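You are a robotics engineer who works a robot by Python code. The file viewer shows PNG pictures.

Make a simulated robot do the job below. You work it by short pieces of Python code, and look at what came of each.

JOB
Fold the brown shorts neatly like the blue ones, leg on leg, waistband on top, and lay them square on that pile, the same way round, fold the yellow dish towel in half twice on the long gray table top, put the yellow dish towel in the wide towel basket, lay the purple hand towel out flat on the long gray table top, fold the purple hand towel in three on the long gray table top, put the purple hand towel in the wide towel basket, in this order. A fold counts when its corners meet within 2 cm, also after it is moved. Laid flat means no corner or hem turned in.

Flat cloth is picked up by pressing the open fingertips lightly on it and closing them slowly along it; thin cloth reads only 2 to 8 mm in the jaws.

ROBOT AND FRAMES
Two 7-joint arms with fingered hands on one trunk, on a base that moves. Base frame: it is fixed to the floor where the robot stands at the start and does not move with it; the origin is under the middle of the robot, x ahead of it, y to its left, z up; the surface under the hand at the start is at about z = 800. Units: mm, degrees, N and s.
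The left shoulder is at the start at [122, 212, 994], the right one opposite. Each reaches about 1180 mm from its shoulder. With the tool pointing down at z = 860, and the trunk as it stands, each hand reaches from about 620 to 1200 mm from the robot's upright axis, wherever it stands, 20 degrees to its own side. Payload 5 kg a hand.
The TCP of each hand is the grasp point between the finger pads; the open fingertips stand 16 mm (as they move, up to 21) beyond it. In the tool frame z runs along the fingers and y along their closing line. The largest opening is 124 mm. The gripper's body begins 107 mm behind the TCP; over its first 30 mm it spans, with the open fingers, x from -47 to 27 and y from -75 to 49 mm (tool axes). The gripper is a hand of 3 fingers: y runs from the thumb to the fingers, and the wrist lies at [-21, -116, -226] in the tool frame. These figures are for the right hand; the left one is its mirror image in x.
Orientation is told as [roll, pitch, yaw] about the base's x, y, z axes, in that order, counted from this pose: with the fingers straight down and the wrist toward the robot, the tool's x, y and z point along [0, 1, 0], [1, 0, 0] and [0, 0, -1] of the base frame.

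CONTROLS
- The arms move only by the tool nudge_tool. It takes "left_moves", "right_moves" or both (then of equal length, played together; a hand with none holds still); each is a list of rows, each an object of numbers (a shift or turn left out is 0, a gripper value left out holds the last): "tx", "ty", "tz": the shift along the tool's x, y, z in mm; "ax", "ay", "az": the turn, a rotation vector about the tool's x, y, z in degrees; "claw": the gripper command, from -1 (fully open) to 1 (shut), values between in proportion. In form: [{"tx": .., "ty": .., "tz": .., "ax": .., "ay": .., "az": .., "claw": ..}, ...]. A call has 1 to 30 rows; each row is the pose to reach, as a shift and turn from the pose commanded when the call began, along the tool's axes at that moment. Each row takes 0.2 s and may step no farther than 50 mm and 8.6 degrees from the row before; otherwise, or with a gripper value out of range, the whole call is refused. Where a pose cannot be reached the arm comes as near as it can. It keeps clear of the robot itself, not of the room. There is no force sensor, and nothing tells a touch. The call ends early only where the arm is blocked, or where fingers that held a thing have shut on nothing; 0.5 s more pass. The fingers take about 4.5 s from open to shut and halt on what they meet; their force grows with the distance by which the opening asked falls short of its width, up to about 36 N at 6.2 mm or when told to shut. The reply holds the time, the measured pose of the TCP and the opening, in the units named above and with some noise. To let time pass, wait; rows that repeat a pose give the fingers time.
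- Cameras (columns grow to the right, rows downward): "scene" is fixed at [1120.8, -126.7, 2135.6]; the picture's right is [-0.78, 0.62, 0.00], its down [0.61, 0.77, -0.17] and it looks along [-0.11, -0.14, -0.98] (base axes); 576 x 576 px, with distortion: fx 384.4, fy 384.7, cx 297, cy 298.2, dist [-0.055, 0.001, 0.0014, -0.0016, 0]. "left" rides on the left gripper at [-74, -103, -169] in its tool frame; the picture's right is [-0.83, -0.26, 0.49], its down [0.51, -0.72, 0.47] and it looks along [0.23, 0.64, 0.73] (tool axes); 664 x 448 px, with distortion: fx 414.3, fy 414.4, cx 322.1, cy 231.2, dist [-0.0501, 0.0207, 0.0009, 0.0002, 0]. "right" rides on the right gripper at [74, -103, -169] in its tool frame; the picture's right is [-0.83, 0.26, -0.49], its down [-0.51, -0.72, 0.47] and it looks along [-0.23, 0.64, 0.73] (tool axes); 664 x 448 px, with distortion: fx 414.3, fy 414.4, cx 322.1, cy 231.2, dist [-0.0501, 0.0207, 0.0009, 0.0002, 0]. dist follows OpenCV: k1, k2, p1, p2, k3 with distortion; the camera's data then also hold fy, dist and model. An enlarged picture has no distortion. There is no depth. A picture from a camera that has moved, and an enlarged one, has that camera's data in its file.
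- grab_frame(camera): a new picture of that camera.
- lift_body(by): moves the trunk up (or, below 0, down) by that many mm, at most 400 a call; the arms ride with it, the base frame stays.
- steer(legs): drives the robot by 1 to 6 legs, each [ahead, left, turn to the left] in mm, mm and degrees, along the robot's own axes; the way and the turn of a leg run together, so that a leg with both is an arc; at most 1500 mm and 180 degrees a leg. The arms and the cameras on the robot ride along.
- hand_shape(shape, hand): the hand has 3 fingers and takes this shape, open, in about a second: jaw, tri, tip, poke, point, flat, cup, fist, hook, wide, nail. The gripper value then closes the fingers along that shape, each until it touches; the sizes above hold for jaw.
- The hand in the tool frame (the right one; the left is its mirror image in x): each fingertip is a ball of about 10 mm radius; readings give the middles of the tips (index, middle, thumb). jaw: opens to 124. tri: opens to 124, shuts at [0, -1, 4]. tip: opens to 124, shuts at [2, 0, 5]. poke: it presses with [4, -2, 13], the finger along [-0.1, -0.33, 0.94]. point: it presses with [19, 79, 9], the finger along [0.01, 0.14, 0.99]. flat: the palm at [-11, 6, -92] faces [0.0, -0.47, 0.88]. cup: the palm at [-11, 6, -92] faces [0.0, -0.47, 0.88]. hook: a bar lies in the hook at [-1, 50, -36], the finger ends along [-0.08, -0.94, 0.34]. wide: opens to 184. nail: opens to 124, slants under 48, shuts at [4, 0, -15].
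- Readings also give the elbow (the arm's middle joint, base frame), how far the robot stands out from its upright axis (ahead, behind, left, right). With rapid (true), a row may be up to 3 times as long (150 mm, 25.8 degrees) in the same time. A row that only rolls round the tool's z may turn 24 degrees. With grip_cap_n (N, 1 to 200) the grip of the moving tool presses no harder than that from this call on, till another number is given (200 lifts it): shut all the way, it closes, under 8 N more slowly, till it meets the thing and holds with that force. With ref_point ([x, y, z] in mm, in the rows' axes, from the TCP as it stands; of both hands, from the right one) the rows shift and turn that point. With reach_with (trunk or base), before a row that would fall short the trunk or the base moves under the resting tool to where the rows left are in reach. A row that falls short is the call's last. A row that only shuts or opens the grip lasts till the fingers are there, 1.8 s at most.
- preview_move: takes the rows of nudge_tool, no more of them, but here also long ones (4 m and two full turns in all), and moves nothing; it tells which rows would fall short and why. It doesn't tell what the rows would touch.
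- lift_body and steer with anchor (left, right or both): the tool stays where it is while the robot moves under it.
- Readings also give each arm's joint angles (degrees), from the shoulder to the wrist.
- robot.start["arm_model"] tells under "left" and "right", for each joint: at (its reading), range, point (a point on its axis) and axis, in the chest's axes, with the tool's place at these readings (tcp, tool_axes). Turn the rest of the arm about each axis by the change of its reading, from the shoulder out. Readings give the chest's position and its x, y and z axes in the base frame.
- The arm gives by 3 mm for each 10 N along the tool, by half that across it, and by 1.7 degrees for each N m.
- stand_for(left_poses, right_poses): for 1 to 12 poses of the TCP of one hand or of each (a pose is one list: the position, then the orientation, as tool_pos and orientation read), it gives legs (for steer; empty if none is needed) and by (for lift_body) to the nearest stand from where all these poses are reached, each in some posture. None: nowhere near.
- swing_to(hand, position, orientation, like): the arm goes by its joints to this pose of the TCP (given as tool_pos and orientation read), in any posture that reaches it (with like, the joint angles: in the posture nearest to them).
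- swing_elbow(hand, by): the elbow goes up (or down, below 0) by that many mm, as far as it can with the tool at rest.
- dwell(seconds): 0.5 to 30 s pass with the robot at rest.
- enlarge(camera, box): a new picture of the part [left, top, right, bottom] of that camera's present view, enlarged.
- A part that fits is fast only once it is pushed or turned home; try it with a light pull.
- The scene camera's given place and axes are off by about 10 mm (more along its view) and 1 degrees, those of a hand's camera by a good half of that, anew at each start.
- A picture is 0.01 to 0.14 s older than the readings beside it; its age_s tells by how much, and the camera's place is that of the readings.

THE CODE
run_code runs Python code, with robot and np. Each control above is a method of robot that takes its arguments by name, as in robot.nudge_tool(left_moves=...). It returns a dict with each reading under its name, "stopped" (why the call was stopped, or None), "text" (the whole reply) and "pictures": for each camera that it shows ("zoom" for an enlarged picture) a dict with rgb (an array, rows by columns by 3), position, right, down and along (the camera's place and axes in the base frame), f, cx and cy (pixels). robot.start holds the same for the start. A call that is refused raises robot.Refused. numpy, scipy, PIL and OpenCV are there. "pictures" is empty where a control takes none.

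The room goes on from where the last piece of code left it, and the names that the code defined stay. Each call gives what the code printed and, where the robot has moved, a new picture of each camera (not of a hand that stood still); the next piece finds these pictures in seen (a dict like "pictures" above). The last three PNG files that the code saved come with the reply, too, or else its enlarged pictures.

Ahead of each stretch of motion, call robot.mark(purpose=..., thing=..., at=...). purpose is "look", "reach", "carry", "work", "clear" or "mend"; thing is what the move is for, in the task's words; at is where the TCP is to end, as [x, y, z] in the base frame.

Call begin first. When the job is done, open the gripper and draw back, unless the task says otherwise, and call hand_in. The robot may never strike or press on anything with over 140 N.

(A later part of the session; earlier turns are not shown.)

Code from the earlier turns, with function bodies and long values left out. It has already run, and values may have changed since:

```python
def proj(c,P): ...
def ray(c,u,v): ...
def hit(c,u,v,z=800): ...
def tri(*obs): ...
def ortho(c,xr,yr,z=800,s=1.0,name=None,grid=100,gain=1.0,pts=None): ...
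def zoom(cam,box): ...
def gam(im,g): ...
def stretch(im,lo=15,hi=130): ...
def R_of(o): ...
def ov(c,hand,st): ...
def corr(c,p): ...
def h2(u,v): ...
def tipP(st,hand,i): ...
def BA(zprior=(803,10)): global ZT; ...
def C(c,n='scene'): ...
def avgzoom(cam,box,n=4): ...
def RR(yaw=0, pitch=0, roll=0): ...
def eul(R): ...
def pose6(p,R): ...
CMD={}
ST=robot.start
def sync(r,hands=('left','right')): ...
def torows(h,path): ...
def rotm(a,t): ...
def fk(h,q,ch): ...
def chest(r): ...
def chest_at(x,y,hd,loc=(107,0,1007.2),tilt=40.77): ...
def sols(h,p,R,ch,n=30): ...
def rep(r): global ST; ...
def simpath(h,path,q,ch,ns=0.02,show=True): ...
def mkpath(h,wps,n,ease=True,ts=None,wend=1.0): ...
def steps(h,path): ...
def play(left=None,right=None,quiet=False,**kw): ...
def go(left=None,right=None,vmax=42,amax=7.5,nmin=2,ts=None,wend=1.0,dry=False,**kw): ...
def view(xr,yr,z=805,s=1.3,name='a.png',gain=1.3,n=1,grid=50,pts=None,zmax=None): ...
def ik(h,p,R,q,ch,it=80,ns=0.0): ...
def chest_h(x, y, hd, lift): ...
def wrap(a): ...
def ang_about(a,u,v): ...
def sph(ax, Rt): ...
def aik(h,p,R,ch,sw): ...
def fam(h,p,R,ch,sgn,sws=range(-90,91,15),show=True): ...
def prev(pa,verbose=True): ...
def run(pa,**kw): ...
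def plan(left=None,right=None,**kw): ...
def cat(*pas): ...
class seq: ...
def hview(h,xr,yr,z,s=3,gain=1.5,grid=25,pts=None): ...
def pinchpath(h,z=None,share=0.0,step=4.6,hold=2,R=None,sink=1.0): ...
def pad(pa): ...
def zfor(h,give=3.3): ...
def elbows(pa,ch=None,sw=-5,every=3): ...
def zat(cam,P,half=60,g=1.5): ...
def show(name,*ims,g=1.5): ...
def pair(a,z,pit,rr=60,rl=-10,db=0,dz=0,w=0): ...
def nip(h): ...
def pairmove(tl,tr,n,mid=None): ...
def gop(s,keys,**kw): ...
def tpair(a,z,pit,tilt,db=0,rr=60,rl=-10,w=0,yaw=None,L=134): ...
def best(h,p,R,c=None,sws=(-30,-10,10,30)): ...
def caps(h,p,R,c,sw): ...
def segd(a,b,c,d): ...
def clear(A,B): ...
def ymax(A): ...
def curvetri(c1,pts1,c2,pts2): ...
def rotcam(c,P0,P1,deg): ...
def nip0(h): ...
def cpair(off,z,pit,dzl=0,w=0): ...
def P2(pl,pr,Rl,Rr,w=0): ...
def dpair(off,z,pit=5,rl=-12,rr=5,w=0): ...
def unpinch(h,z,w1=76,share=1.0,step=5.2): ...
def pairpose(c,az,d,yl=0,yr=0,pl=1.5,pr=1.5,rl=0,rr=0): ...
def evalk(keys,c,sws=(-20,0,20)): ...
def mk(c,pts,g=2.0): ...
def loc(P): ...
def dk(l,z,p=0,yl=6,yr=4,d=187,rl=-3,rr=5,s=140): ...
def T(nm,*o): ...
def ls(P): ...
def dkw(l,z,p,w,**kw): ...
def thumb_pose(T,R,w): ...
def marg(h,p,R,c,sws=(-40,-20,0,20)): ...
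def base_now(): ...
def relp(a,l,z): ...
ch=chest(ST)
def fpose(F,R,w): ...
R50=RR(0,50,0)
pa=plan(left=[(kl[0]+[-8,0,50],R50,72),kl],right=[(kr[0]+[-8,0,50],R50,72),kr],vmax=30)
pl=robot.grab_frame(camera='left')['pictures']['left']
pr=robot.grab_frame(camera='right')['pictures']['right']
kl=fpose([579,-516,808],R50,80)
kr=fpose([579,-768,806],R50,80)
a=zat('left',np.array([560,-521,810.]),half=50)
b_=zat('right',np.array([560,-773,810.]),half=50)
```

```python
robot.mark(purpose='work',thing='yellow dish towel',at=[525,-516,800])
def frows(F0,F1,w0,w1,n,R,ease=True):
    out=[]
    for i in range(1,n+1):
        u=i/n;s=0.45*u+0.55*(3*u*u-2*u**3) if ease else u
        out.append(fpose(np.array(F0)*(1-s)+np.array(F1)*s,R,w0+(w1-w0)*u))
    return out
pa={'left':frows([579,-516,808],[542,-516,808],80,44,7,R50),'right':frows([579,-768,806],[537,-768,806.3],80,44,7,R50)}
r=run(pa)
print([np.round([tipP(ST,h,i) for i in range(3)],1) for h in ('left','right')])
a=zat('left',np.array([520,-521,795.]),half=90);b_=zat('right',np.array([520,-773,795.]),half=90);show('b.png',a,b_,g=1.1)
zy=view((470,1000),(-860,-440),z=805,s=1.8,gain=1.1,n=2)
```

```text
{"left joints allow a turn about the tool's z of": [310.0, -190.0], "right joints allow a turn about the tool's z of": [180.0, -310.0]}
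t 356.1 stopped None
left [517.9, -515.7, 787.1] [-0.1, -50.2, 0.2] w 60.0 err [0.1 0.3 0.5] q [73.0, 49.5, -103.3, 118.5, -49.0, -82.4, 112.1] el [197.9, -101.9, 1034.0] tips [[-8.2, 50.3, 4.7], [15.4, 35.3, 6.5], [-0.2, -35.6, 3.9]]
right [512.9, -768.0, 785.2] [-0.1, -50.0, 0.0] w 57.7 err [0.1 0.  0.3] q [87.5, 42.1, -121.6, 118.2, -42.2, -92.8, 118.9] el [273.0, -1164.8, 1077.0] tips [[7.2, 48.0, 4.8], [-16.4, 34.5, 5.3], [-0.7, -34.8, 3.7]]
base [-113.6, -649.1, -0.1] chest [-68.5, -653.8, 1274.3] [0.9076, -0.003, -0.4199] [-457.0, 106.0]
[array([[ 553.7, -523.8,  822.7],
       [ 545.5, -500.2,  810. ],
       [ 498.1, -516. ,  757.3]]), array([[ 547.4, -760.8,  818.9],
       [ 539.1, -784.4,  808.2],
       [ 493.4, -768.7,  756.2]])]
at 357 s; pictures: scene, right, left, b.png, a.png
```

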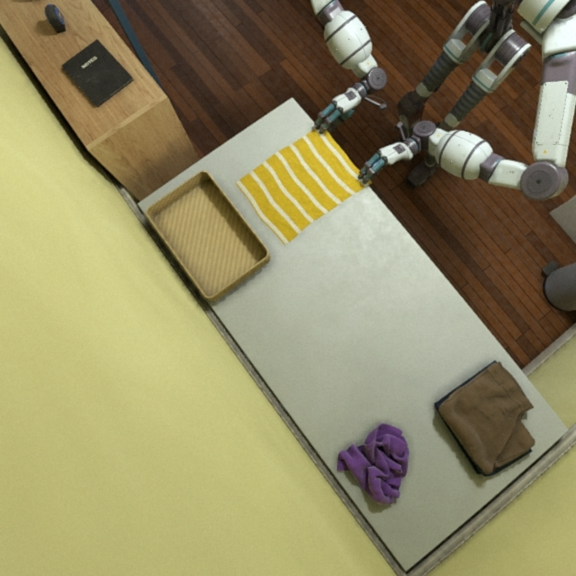

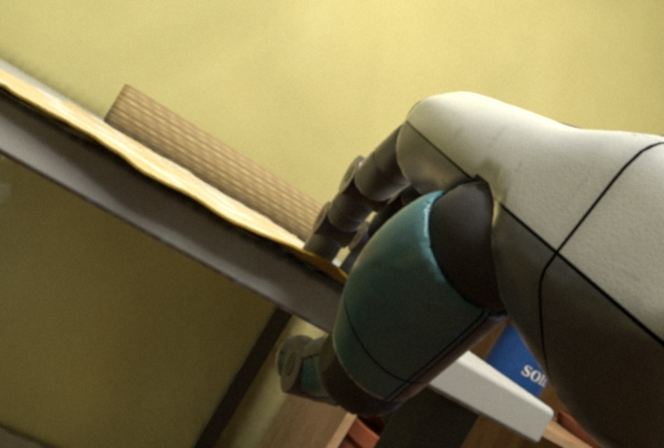

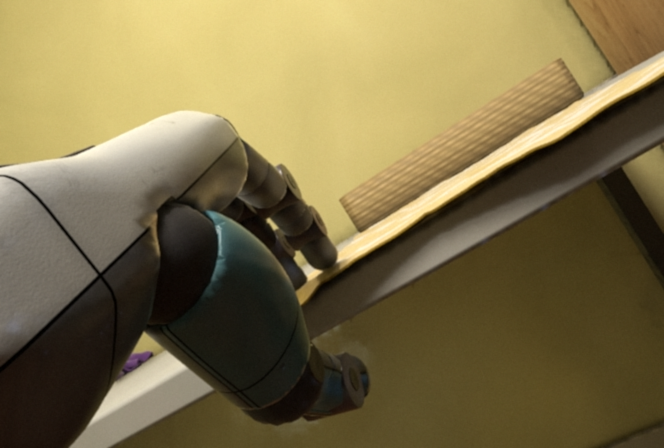

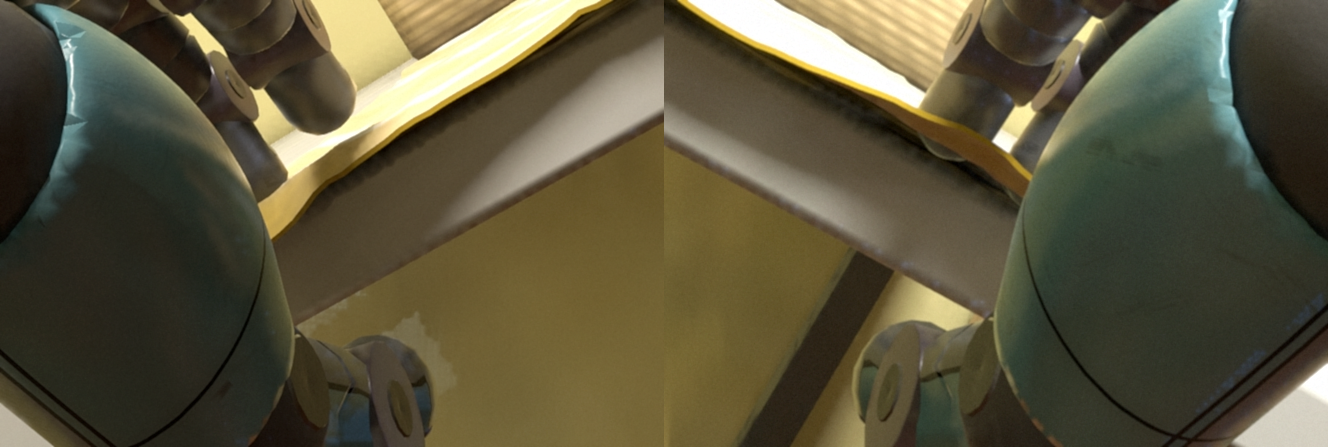

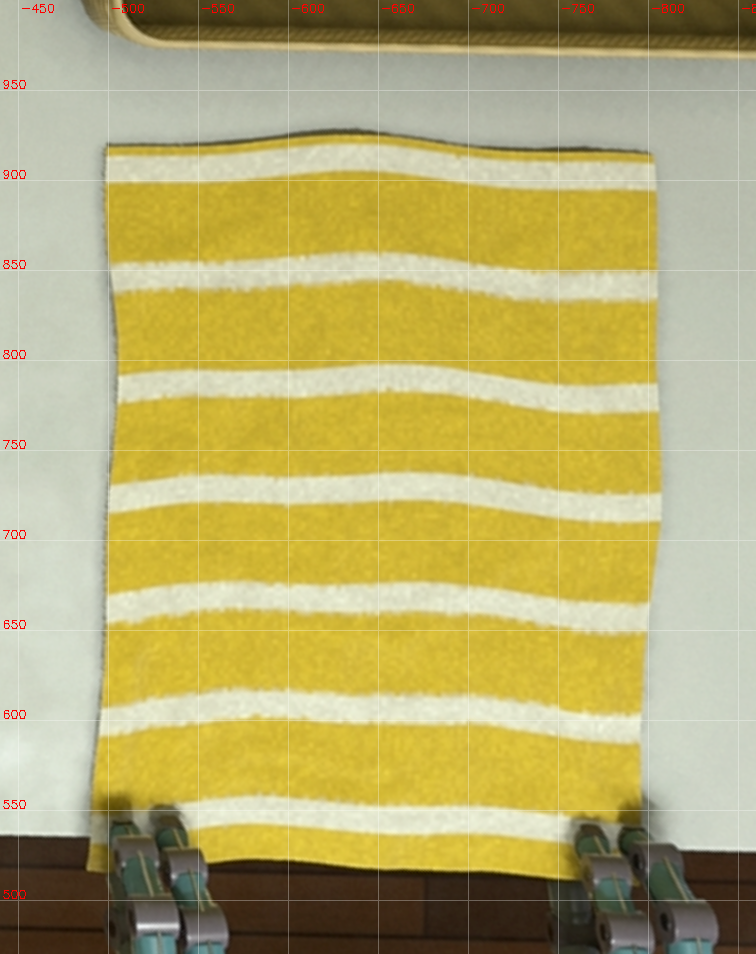

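```python
def edge_close(xe,y,zc,w0,R,drag=None):
    """xe: told x of finger centres at the end; zc: told z of the finger centres when just clear of the cloth"""
    rows=[]
    if drag is not None: rows+=[fpose(drag,R,w0)]*2
    ws=list(np.arange(w0-3,0,-5.2))+[0,0,0]
    for w in ws:
        dx=np.interp(w,[0,8,18,30,44,80],[0,4,9,11,3,3])
        rows.append(fpose([xe+dx,y,zc],R,max(w,0)))
    return rows
pa={'left':edge_close(538,-516,813,44,R50,[537,-516,807.5]),'right':edge_close(533,-768,811.5,44,R50,[532,-768,805.8])}
r=run(pa)
print([np.round([tipP(ST,h,i) for i in range(3)],1) for h in ('left','right')])
a=zat('left',np.array([525,-521,803.]),half=70);b_=zat('right',np.array([520,-773,803.]),half=70);show('b.png',a,b_,g=1.1)
zy=view((470,1000),(-860,-440),z=805,s=1.8,gain=1.1,n=2)
```

```text
{"left joints allow a turn about the tool's z of": [120.0, -190.0], "right joints allow a turn about the tool's z of": [180.0, -310.0]}
t 360.2 stopped None
left [527.4, -516.2, 810.7] [-0.1, -50.3, 0.1] w 0.0 err [-0.5 -0.2  2.3] q [74.8, 50.2, -102.6, 120.3, -47.0, -81.9, 110.6] el [201.9, -97.9, 1045.8] tips [[-9.3, 5.5, 6.1], [15.5, 5.0, 6.4], [0.3, -7.5, 3.4]]
right [523.4, -767.6, 808.6] [0.0, -50.1, -0.1] w 0.0 err [0.5 0.4 1.7] q [89.2, 43.0, -120.3, 119.9, -40.7, -91.9, 117.4] el [274.9, -1171.0, 1089.1] tips [[8.7, 5.1, 6.4], [-15.6, 6.5, 6.4], [0.4, -10.1, 4.2]]
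base [-113.6, -649.1, -0.1] chest [-68.9, -653.9, 1274.2] [0.9076, -0.0029, -0.4198] [-457.0, 106.0]
[array([[ 535.6, -525.5,  811. ],
       [ 535.5, -500.7,  810.4],
       [ 525.2, -515.9,  802.8]]), array([[ 531.6, -758.9,  808.4],
       [ 532.5, -783.2,  809.5],
       [ 520.1, -767.2,  798.2]])]
at 361 s; pictures: scene, right, left, b.png, a.png
```

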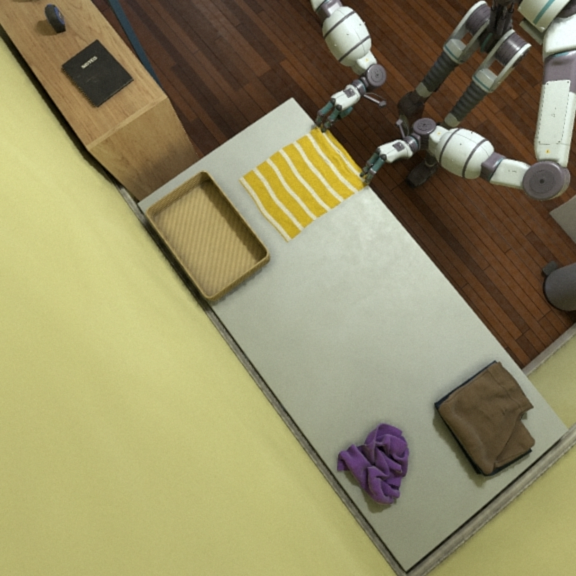

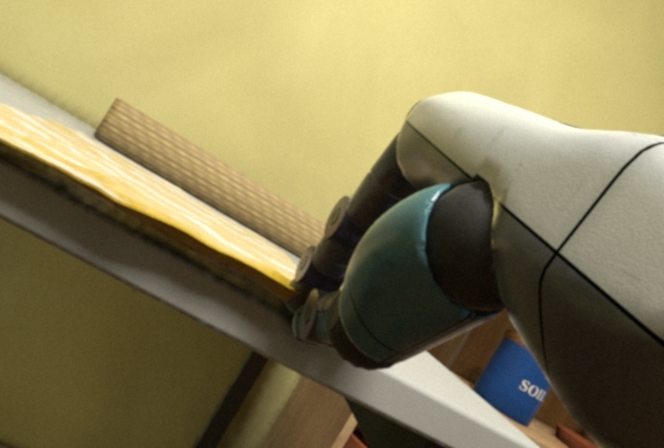

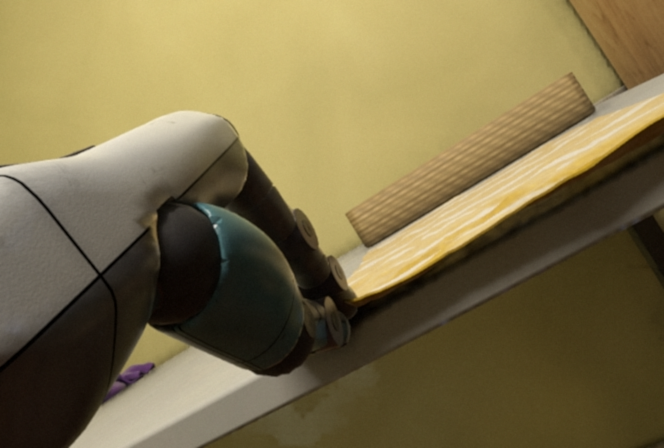

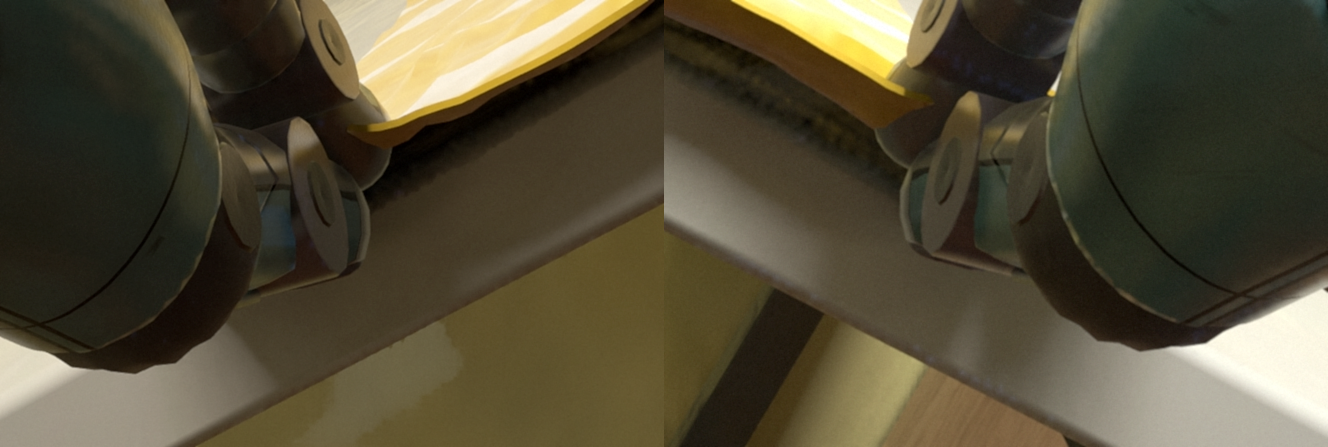

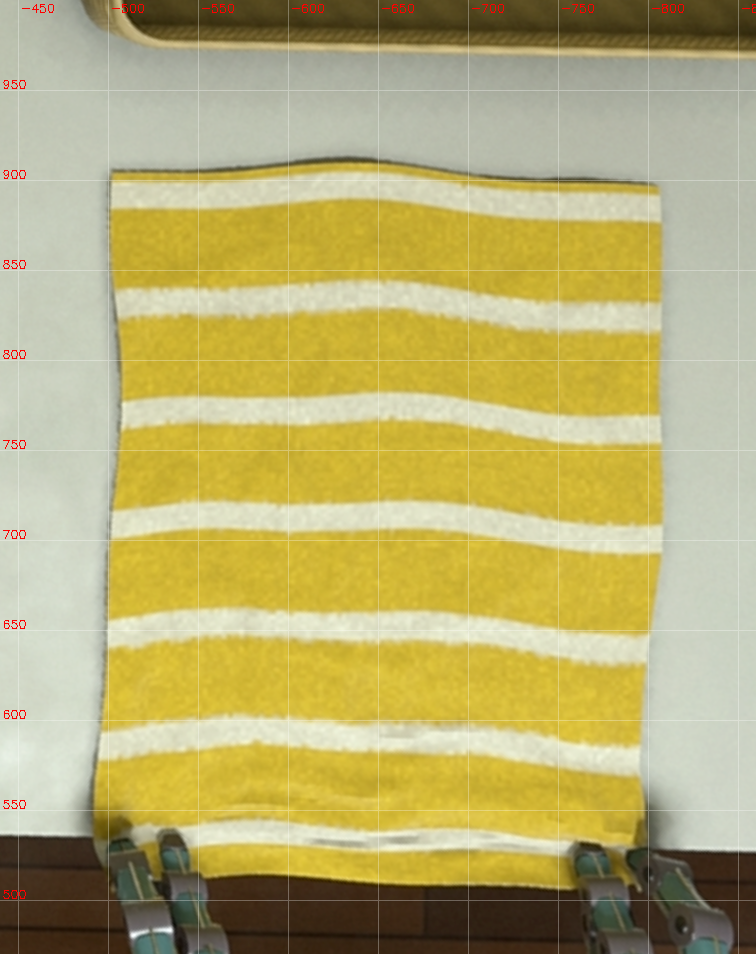

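```python
def yk(xl,xr,z,pt,dy=0,yl=-516,yr=-768,yaw=0): return P2([xl,yl+dy,z],[xr,yr+dy,z-1],RR(yaw,pt),RR(yaw,pt))
ks=[yk(540,535,838,46,0),yk(600,595,908,32,-2),yk(695,689,948,15,-5),yk(785,778,925,3,-8),yk(852,844,866,-4,-10),yk(872,864,838,-6,-10.5)]
robot.mark(purpose='work',thing='yellow dish towel',at=[872,-526,838])
pa=gop(seq(),ks,vmax=32).done()
r=run(pa)
pl=robot.grab_frame(camera='left')['pictures']['left'];pr=robot.grab_frame(camera='right')['pictures']['right']
show('b.png',pl,pr,g=1.0)
zy=view((620,1000),(-860,-440),z=806,s=2,gain=1.1,n=2)
```

```text
{"left joints allow a turn about the tool's z of": [50.0, -60.0], "right joints allow a turn about the tool's z of": [70.0, -60.0]}
t 365.5 stopped None
left [872.1, -527.2, 841.2] [-0.2, 5.9, 0.0] w 0.0 err [-0.2 -0.7  0.2] q [102.2, 21.9, -90.0, 54.1, 62.9, -54.1, 41.4] el [398.0, -299.1, 1163.9] tips [[-9.3, 5.5, 6.1], [17.7, 0.7, 5.0], [1.3, -4.6, 3.0]]
right [864.9, -779.2, 838.6] [0.1, 5.9, 0.0] w 0.0 err [ 0.6 -0.7 -1.4] q [109.2, 21.2, -106.1, 55.8, 72.8, -47.7, 46.2] el [404.0, -1007.9, 1208.1] tips [[8.7, 5.1, 6.4], [-18.6, 2.4, 3.4], [-1.9, -4.5, 2.9]]
base [-113.6, -649.1, -0.1] chest [-68.0, -653.6, 1272.9] [0.9065, -0.003, -0.4222] [-457.0, 106.0]
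at 366 s; pictures: scene, right, left, b.png, a.png
```

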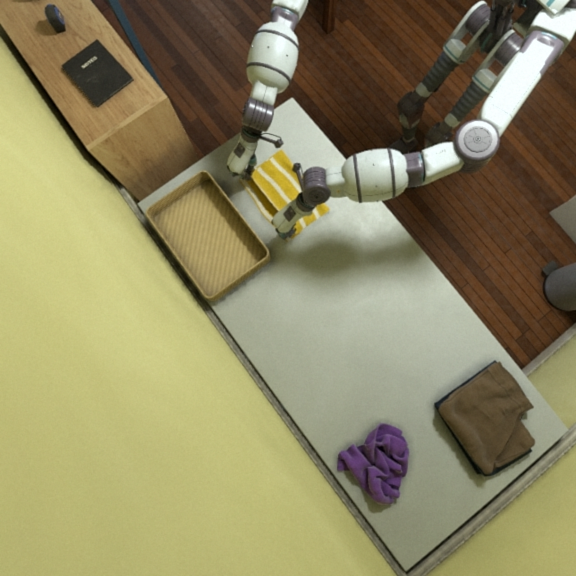

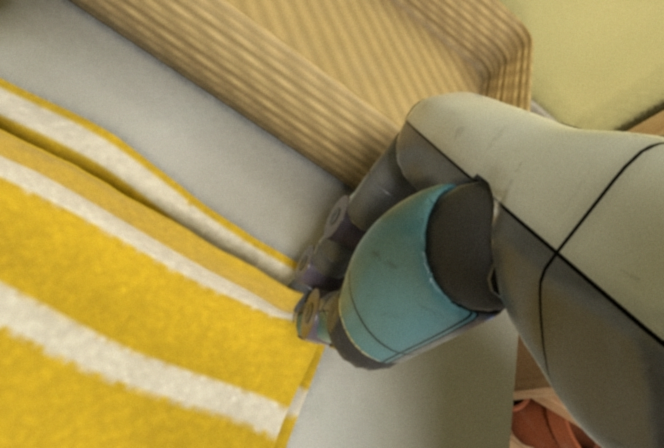

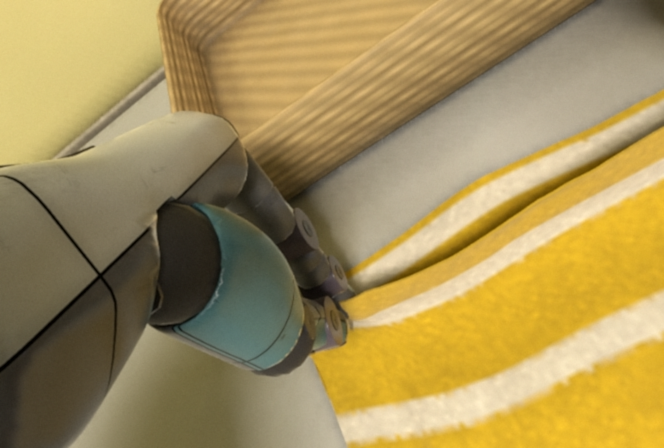

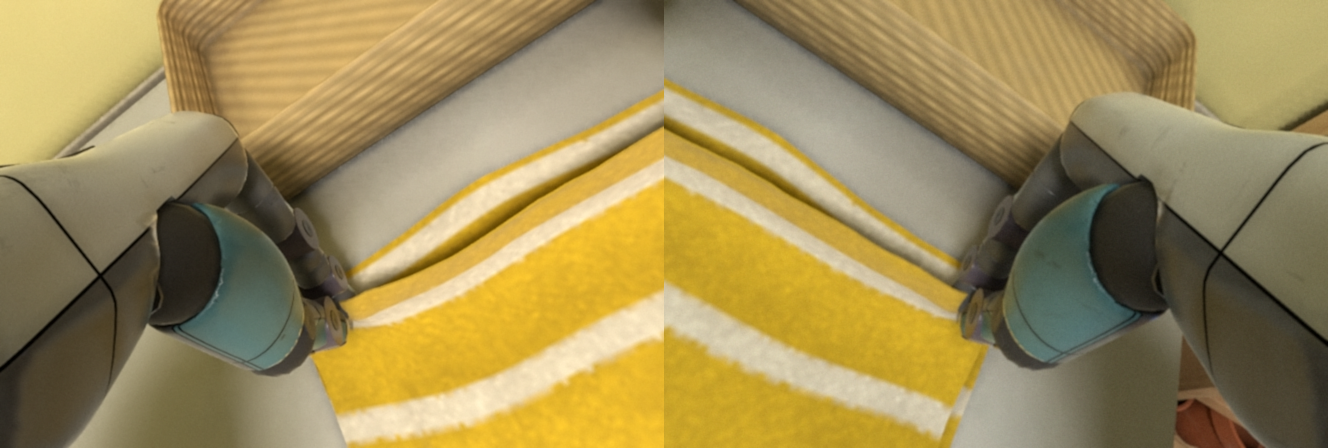

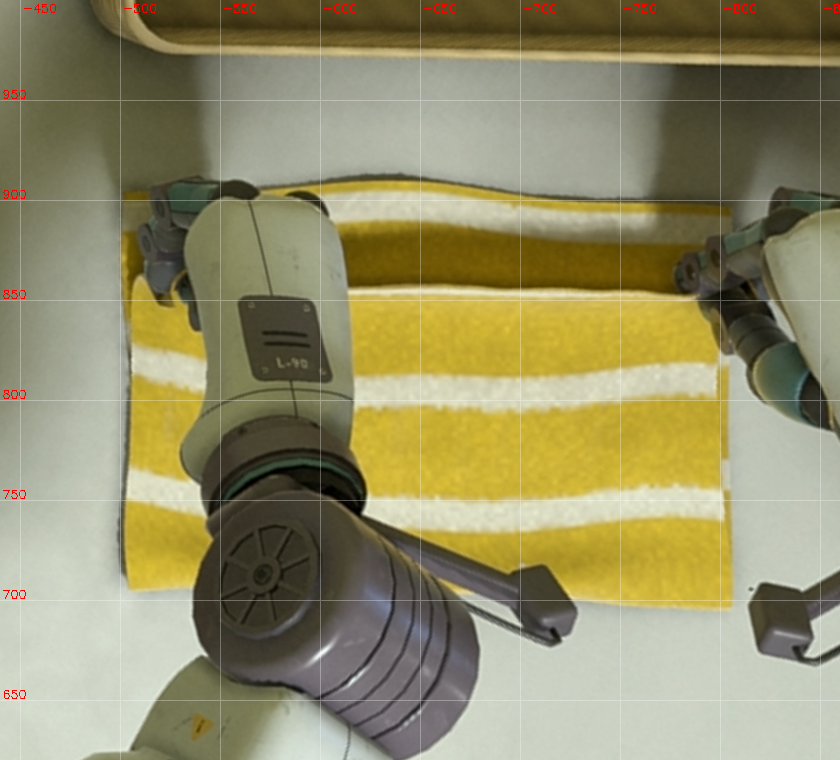

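```python
s=seq();gop(s,[yk(877,869,820,-18,-12)],vmax=12,amax=4)
def relrows(h,w1,n,dz=0,dx=0,thumb_still=True):
    p,R,_=CMD[h];out=[]
    for i in range(1,n+1):
        w=w1*i/n;y=R[:,1].copy();y[2]=0;y/=np.linalg.norm(y)
        lift=max(0,-R[2,1])*w/2
        out.append((p+y*(w/2*(1 if thumb_still else 0)+dx*i/n)+np.array([0,0,lift+dz*i/n]),R,w))
    return out
s.add({h:relrows(h,30,6) for h in ('left','right')})
r=run(s.done())
pl=robot.grab_frame(camera='left')['pictures']['left'];pr=robot.grab_frame(camera='right')['pictures']['right']
show('b.png',pl,pr,g=1.0)
zy=view((620,1000),(-860,-440),z=806,s=2,gain=1.1,n=2)
```

```text
{"left joints allow a turn about the tool's z of": [0.0, -10.0], "right joints allow a turn about the tool's z of": [20.0, -10.0]}
t 368.8 stopped None
left [892.4, -527.4, 827.2] [-0.1, 17.8, -0.2] w 26.2 err [-0.5  0.6 -0.3] q [102.0, 2.3, -80.5, 12.9, 74.5, -60.6, 12.0] el [419.0, -460.0, 1165.0] tips [[-8.0, 24.4, 4.9], [16.0, 24.6, 4.9], [0.1, -26.0, 4.2]]
right [885.6, -780.7, 825.9] [0.1, 17.9, -0.1] w 27.8 err [ 0.7 -0.7 -0.6] q [104.2, 6.0, -97.7, 21.2, 88.6, -58.6, 17.6] el [419.9, -881.0, 1173.0] tips [[8.2, 23.2, 5.6], [-15.1, 23.8, 5.0], [1.1, -25.0, 3.4]]
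base [-113.7, -649.0, -0.1] chest [-67.9, -653.6, 1274.4] [0.9076, -0.003, -0.4198] [-457.0, 106.0]
at 369 s; pictures: scene, right, left, b.png, a.png
```

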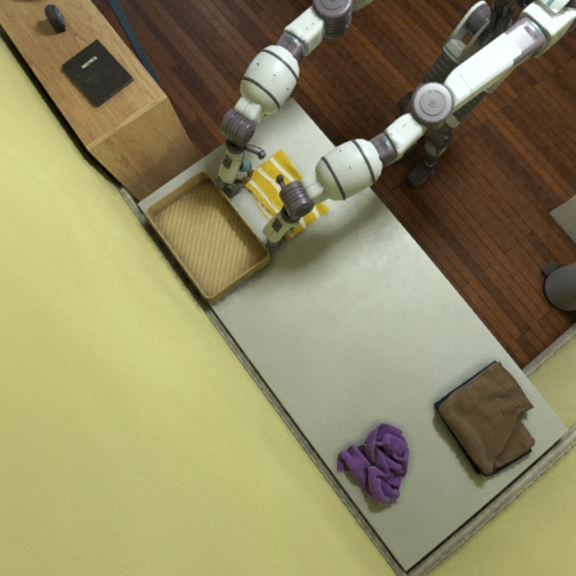

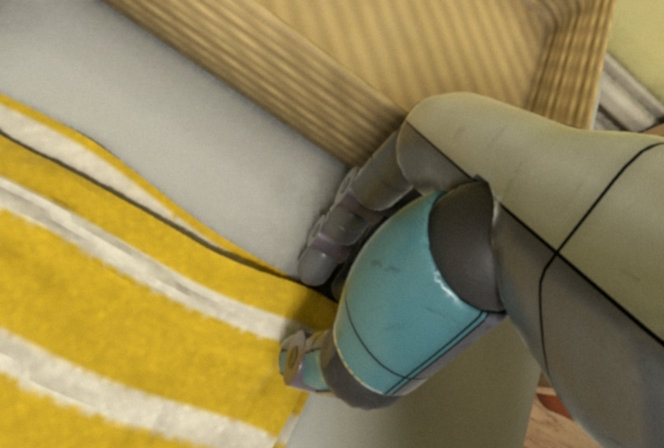

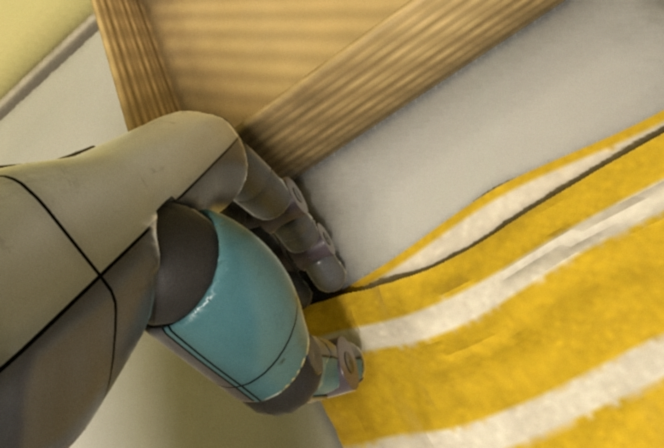

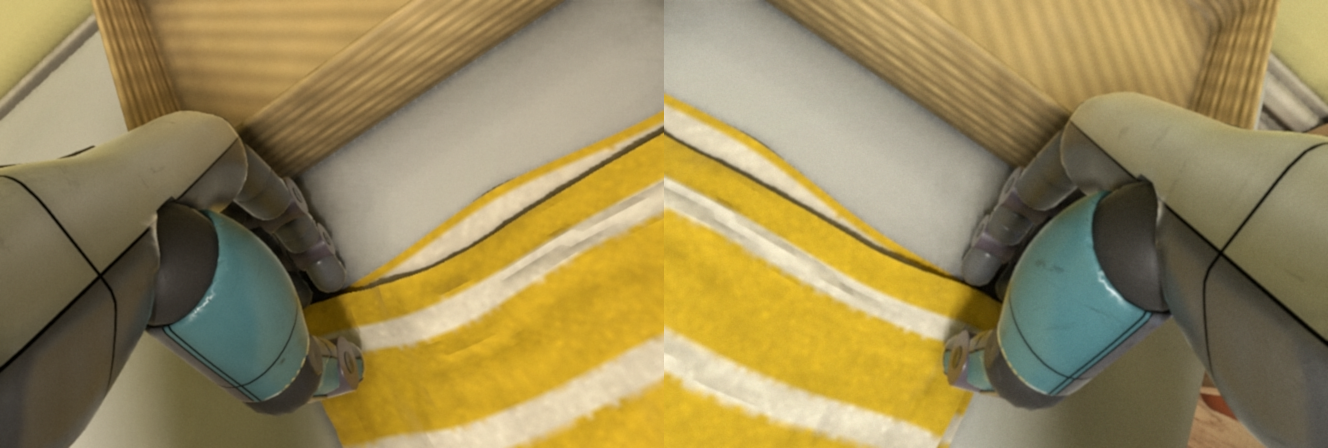

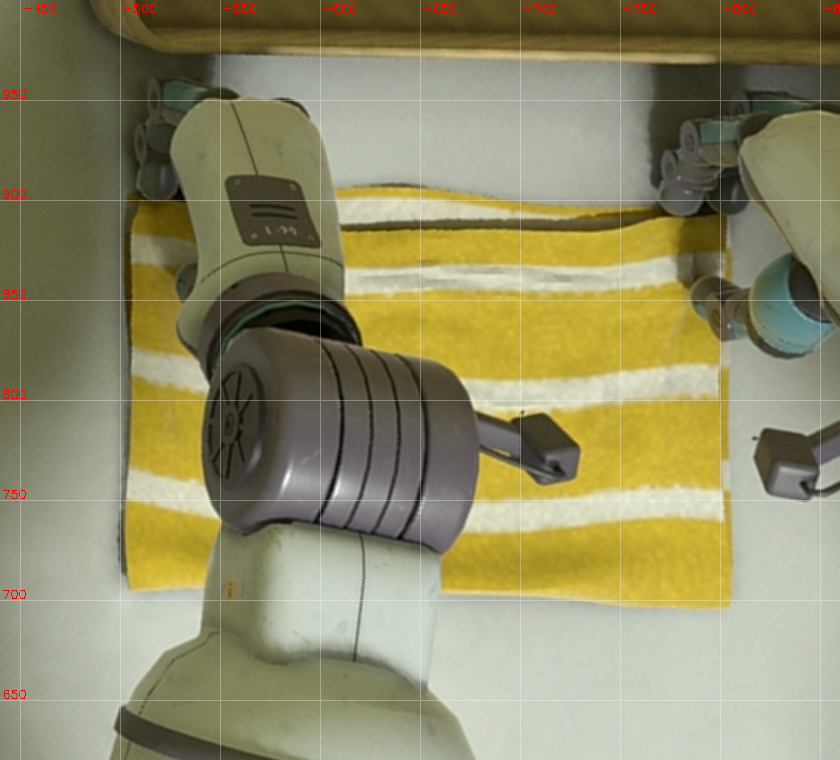

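```python
def Rz2(a): a=np.radians(a);return np.array([[np.cos(a),-np.sin(a),0],[np.sin(a),np.cos(a),0],[0,0,1]])
c0=np.array([800,-653,0.]);c1=np.array([706,-650,0.])
def rotposes(s,zl,zr,ang=91.5,yl=-56,yr=-10,ol=(-27,68),orr=(0,-105),w=112):
    c=c0+(c1-c0)*min(1,s*1.3);a=ang*s;Q=Rz2(a)
    return ((c+Q@np.array([ol[0],ol[1],0])+[0,0,zl],RR(yl+a,0.8),w),(c+Q@np.array([orr[0],orr[1],0])+[0,0,zr],RR(yr+a,0.8),w))
for s_ in (0,.25,.5,.75,1):
    k=rotposes(s_,815,813)
    print(s_,k[0][0].round(),k[1][0].round(),marg('left',k[0][0],k[0][1],ch,(-20,0,20)),marg('right',k[1][0],k[1][1],ch,(-20,0,20)),int(clear(caps('left',k[0][0],k[0][1],ch,0),caps('right',k[1][0],k[1][1],ch,0))))
k=rotposes(0,815,813)
for (p,R,w),sg in zip(k,(-1,1)): print([(p+R@np.array(t)).round() for t in ([9*sg,66,4],[-16*sg,66,4],[0,-66,3])])
```

```text
0 [ 773. -585.  815.] [ 800. -758.  813.] [(-20, 51, -52), (0, 53, -41), (20, 33, -30)] [(-20, 46, -68), (0, 50, -60), (20, 32, -51)] 50
0.25 [ 718. -600.  815.] [ 810. -749.  813.] [(-20, 56, -54), (0, 54, -42), (20, 30, -30)] [(-20, 50, -55), (0, 52, -46), (20, 32, -35)] 50
0.5 [ 671. -623.  815.] [ 814. -724.  813.] [(-20, 46, -68), (0, 46, -59), (20, 29, -49)] [(-20, 48, -49), (0, 50, -38), (20, 33, -27)] 50
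0.75 [ 635. -650.  815.] [ 806. -688.  813.] [(-20, 28, -86), (0, 35, -79), (20, 28, -69)] [(-20, 43, -52), (0, 45, -43), (20, 34, -34)] 50
1 [ 639. -679.  815.] [ 811. -647.  813.] [(-20, 13, -101), (0, 21, -93), (20, 29, -82)] [(-20, 32, -64), (0, 32, -58), (20, 20, -54)] -12
[array([ 802., -645.,  812.]), array([ 823., -631.,  812.]), array([ 736., -530.,  811.])]
[array([ 867., -761.,  810.]), array([ 862., -785.,  810.]), array([ 735., -747.,  809.])]
at 369 s; pictures: none, as the robot has not moved
```

```python
for yl,yr,ol,cy in [(-70,-10,(-20,70),-650),(-70,-10,(-20,70),-610),(-75,-5,(-20,70),-680),(-70,0,(-25,70),-650)]:
    c1=np.array([706,cy,0.]);out=[]
    for s_ in (0,.5,.85,1):
        k=rotposes(s_,815,813,yl=yl,yr=yr,ol=ol)
        A=caps('left',k[0][0],k[0][1],ch,-5);B=caps('right',k[1][0],k[1][1],ch,5)
        out.append((int(A['mg']),int(B['mg']),int(clear(A,B))))
    print(yl,yr,ol,cy,out,A['seg'][1][1].round(),B['el'].round())
```

```text
-70 -10 (-20, 70) -650 [(49, 48, 57), (48, 49, 57), (36, 41, 57), (27, 32, 22)] [ 518. -696. 1039.] [ 414. -916. 1155.]
-70 -10 (-20, 70) -610 [(49, 48, 57), (47, 47, 57), (38, 37, 57), (28, 29, 26)] [ 518. -656. 1039.] [ 416. -883. 1154.]
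-75 -5 (-20, 70) -680 [(48, 48, 69), (49, 50, 69), (39, 41, 69), (29, 28, 18)] [ 516. -715. 1039.] [ 414. -914. 1153.]
-70 0 (-25, 70) -650 [(50, 48, 76), (48, 48, 76), (36, 37, 76), (27, 15, -14)] [ 518. -701. 1039.] [ 415. -849. 1149.]
at 369 s; pictures: none, as the robot has not moved
```

```python
c1=np.array([706,-635,0.])
def rp(s,zl,zr): return rotposes(s,zl,zr,yl=-70,yr=-12,ol=(-22,70),orr=(0,-103))
k=rp(0,845,845)
robot.mark(purpose='reach',thing='yellow dish towel',at=[778,-583,818])
pl_,pr_=CMD['left'][0],CMD['right'][0]
pa=plan(left=[(pl_+[-4,0,30],RR(-3,-12),44),(np.array([830,-555,875.]),RR(-35,-3),80),k[0]],right=[(pr_+[-4,0,30],RR(0,-12),44),(np.array([840,-768,875.]),RR(-6,-3),80),k[1]],nmin=15,ts=[0.2,0.6,1])
r=run(pa)
k=rp(0,818,816)
r=run(plan(left=[k[0]],right=[k[1]],vmax=10))
print([np.round([tipP(ST,h,i) for i in range(3)],1) for h in ('left','right')])
pl=robot.grab_frame(camera='left')['pictures']['left'];pr=robot.grab_frame(camera='right')['pictures']['right']
show('b.png',pl,pr,g=1.0)
zy=view((620,1000),(-860,-440),z=806,s=2,gain=1.1,n=2)
```

```text
{"left joints allow a turn about the tool's z of": [50.0, -90.0], "right joints allow a turn about the tool's z of": [100.0, -40.0]}
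t 373.0 stopped None
left [778.0, -581.7, 844.2] [0.1, -0.8, -70.0] w 113.0 err [ 0.   1.3 -0.8] q [94.6, 27.2, -76.3, 60.9, 98.9, -56.1, -46.9] el [368.1, -256.1, 1118.9] tips [[-8.8, 64.4, 4.8], [15.9, 65.9, 5.1], [-0.3, -66.7, 3.4]]
right [800.8, -756.0, 844.7] [0.0, -0.6, -12.0] w 113.0 err [ 0.8  0.  -0.3] q [113.2, 25.7, -112.3, 76.9, 52.8, -55.5, 83.0] el [393.9, -1045.1, 1237.8] tips [[9.0, 65.3, 4.9], [-16.0, 64.9, 5.0], [0.0, -66.8, 4.3]]
base [-113.7, -649.1, -0.1] chest [-68.0, -654.0, 1273.2] [0.9069, -0.003, -0.4214] [-457.0, 106.0]
{"left joints allow a turn about the tool's z of": [40.0, -90.0], "right joints allow a turn about the tool's z of": [90.0, -40.0]}
t 374.2 stopped None
left [778.1, -582.6, 820.2] [0.2, -0.8, -70.0] w 113.0 err [0.1 0.4 2.2] q [92.9, 26.2, -75.9, 59.0, 98.6, -55.1, -48.6] el [367.0, -263.2, 1106.9] tips [[-8.8, 64.4, 4.8], [15.9, 65.9, 5.1], [-0.3, -66.7, 3.4]]
right [799.6, -755.7, 816.3] [0.0, -0.8, -12.0] w 113.2 err [-0.4  0.3  0.3] q [111.2, 24.9, -113.1, 75.3, 51.0, -54.0, 84.4] el [395.0, -1037.9, 1222.2] tips [[9.0, 65.3, 4.9], [-16.0, 64.9, 5.0], [0.0, -66.8, 4.3]]
base [-113.7, -649.1, -0.1] chest [-68.6, -653.8, 1273.7] [0.9072, -0.003, -0.4207] [-457.0, 106.0]
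[array([[ 791.9, -646.2,  816.3],
       [ 815.6, -639.1,  816.1],
       [ 755. , -520.1,  815.9]]), array([[ 865.4, -760.5,  812.3],
       [ 859.8, -784.9,  812.2],
       [ 734.3, -741.8,  811.1]])]
at 374 s; pictures: scene, right, left, b.png, a.png
```

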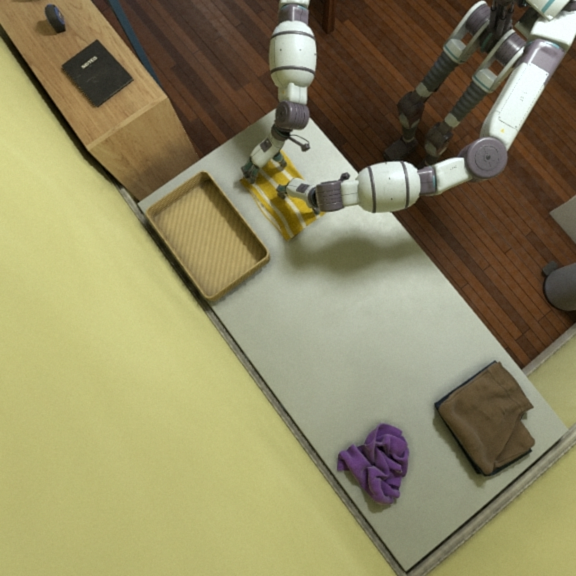

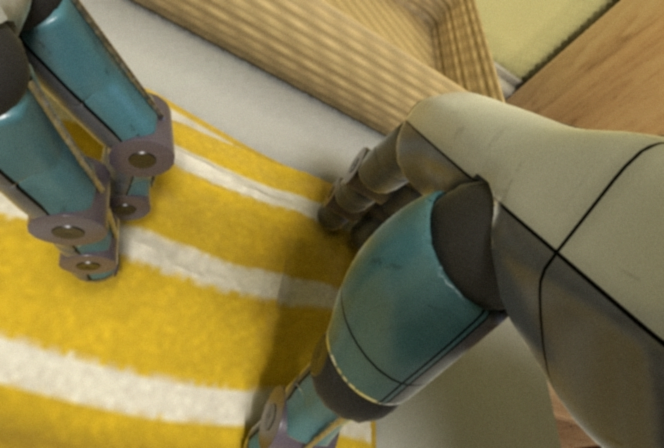

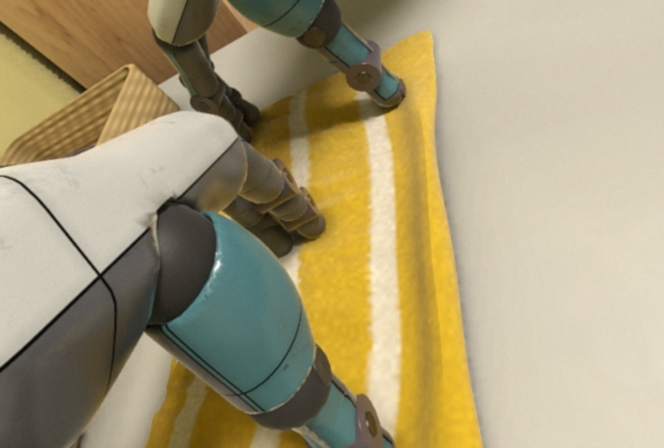

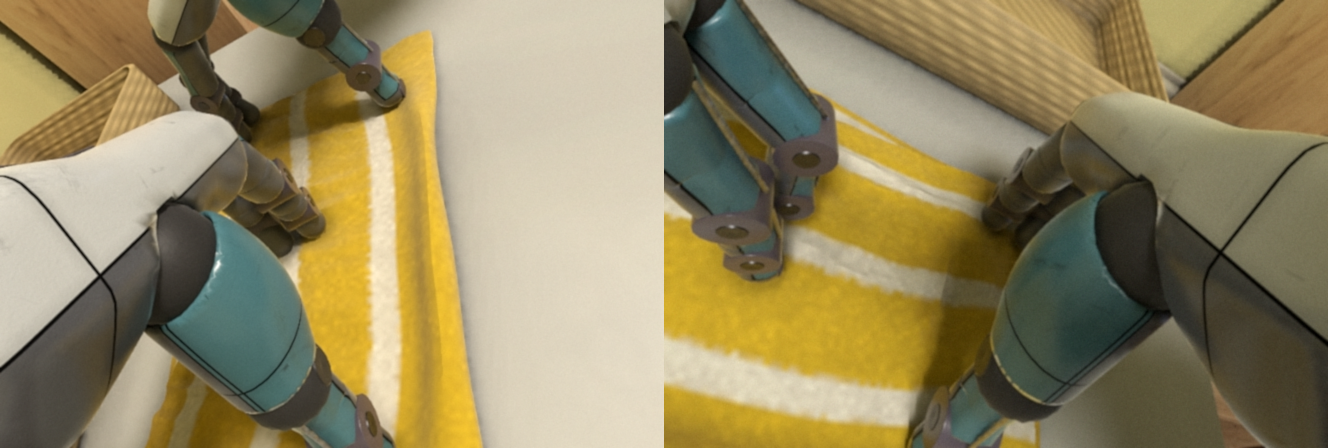

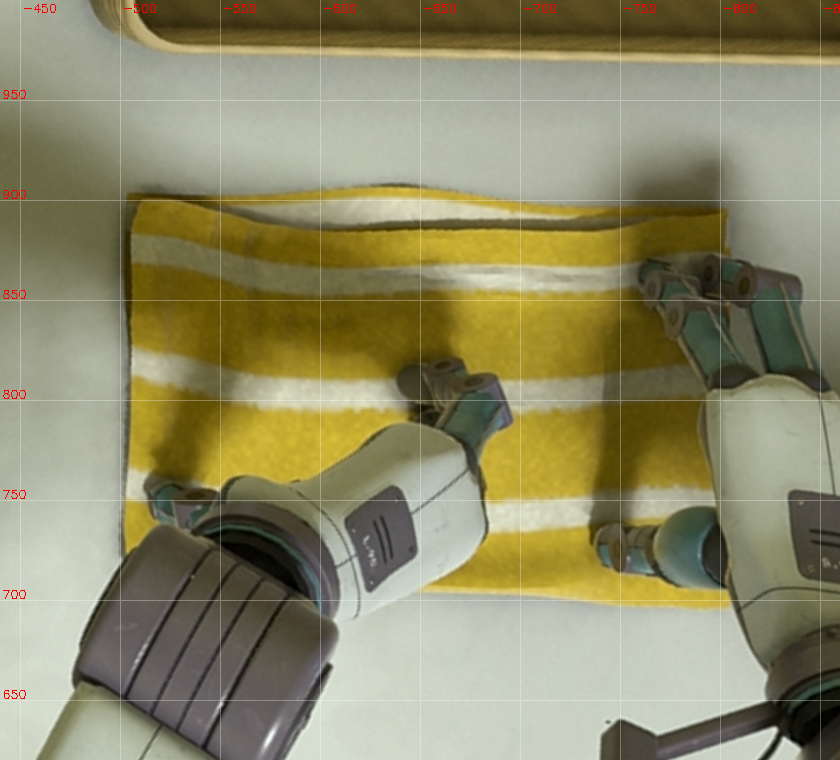

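```python
robot.mark(purpose='work',thing='yellow dish towel',at=[636,-657,818])
ks=[rp(0,817.5,813)]+[rp(s_,817.5,813) for s_ in np.linspace(0,0.36,9)[1:]]
pa={'left':[k[0] for k in ks],'right':[k[1] for k in ks]}
r=run(pa)
pl=robot.grab_frame(camera='left')['pictures']['left'];pr=robot.grab_frame(camera='right')['pictures']['right']
show('b.png',pl,pr,g=1.0)
zy=view((520,1000),(-880,-420),z=806,s=1.8,gain=1.1,n=2)
```

```text
{"left joints allow a turn about the tool's z of": [170.0, -90.0], "right joints allow a turn about the tool's z of": [120.0, -10.0]}
t 376.6 stopped None
left [699.7, -597.1, 819.4] [0.2, -0.7, -37.4] w 114.2 err [0.2 0.7 1.9] q [93.2, 37.1, -84.9, 89.1, 59.5, -45.7, 21.4] el [327.0, -183.0, 1118.2] tips [[-8.8, 64.4, 4.8], [15.8, 64.4, 4.6], [-0.3, -66.7, 3.4]]
right [812.6, -731.2, 815.3] [0.0, -1.0, 20.9] w 110.5 err [ 0.6 -0.2  2.3] q [111.7, 25.5, -114.6, 69.9, 69.8, -31.6, 41.2] el [393.1, -1042.9, 1224.0] tips [[9.0, 65.3, 4.9], [-15.2, 65.9, 4.8], [-0.1, -67.9, 2.7]]
base [-113.7, -649.1, -0.1] chest [-68.4, -654.0, 1273.2] [0.9068, -0.003, -0.4214] [-457.0, 106.0]
at 377 s; pictures: scene, right, left, b.png, a.png
```

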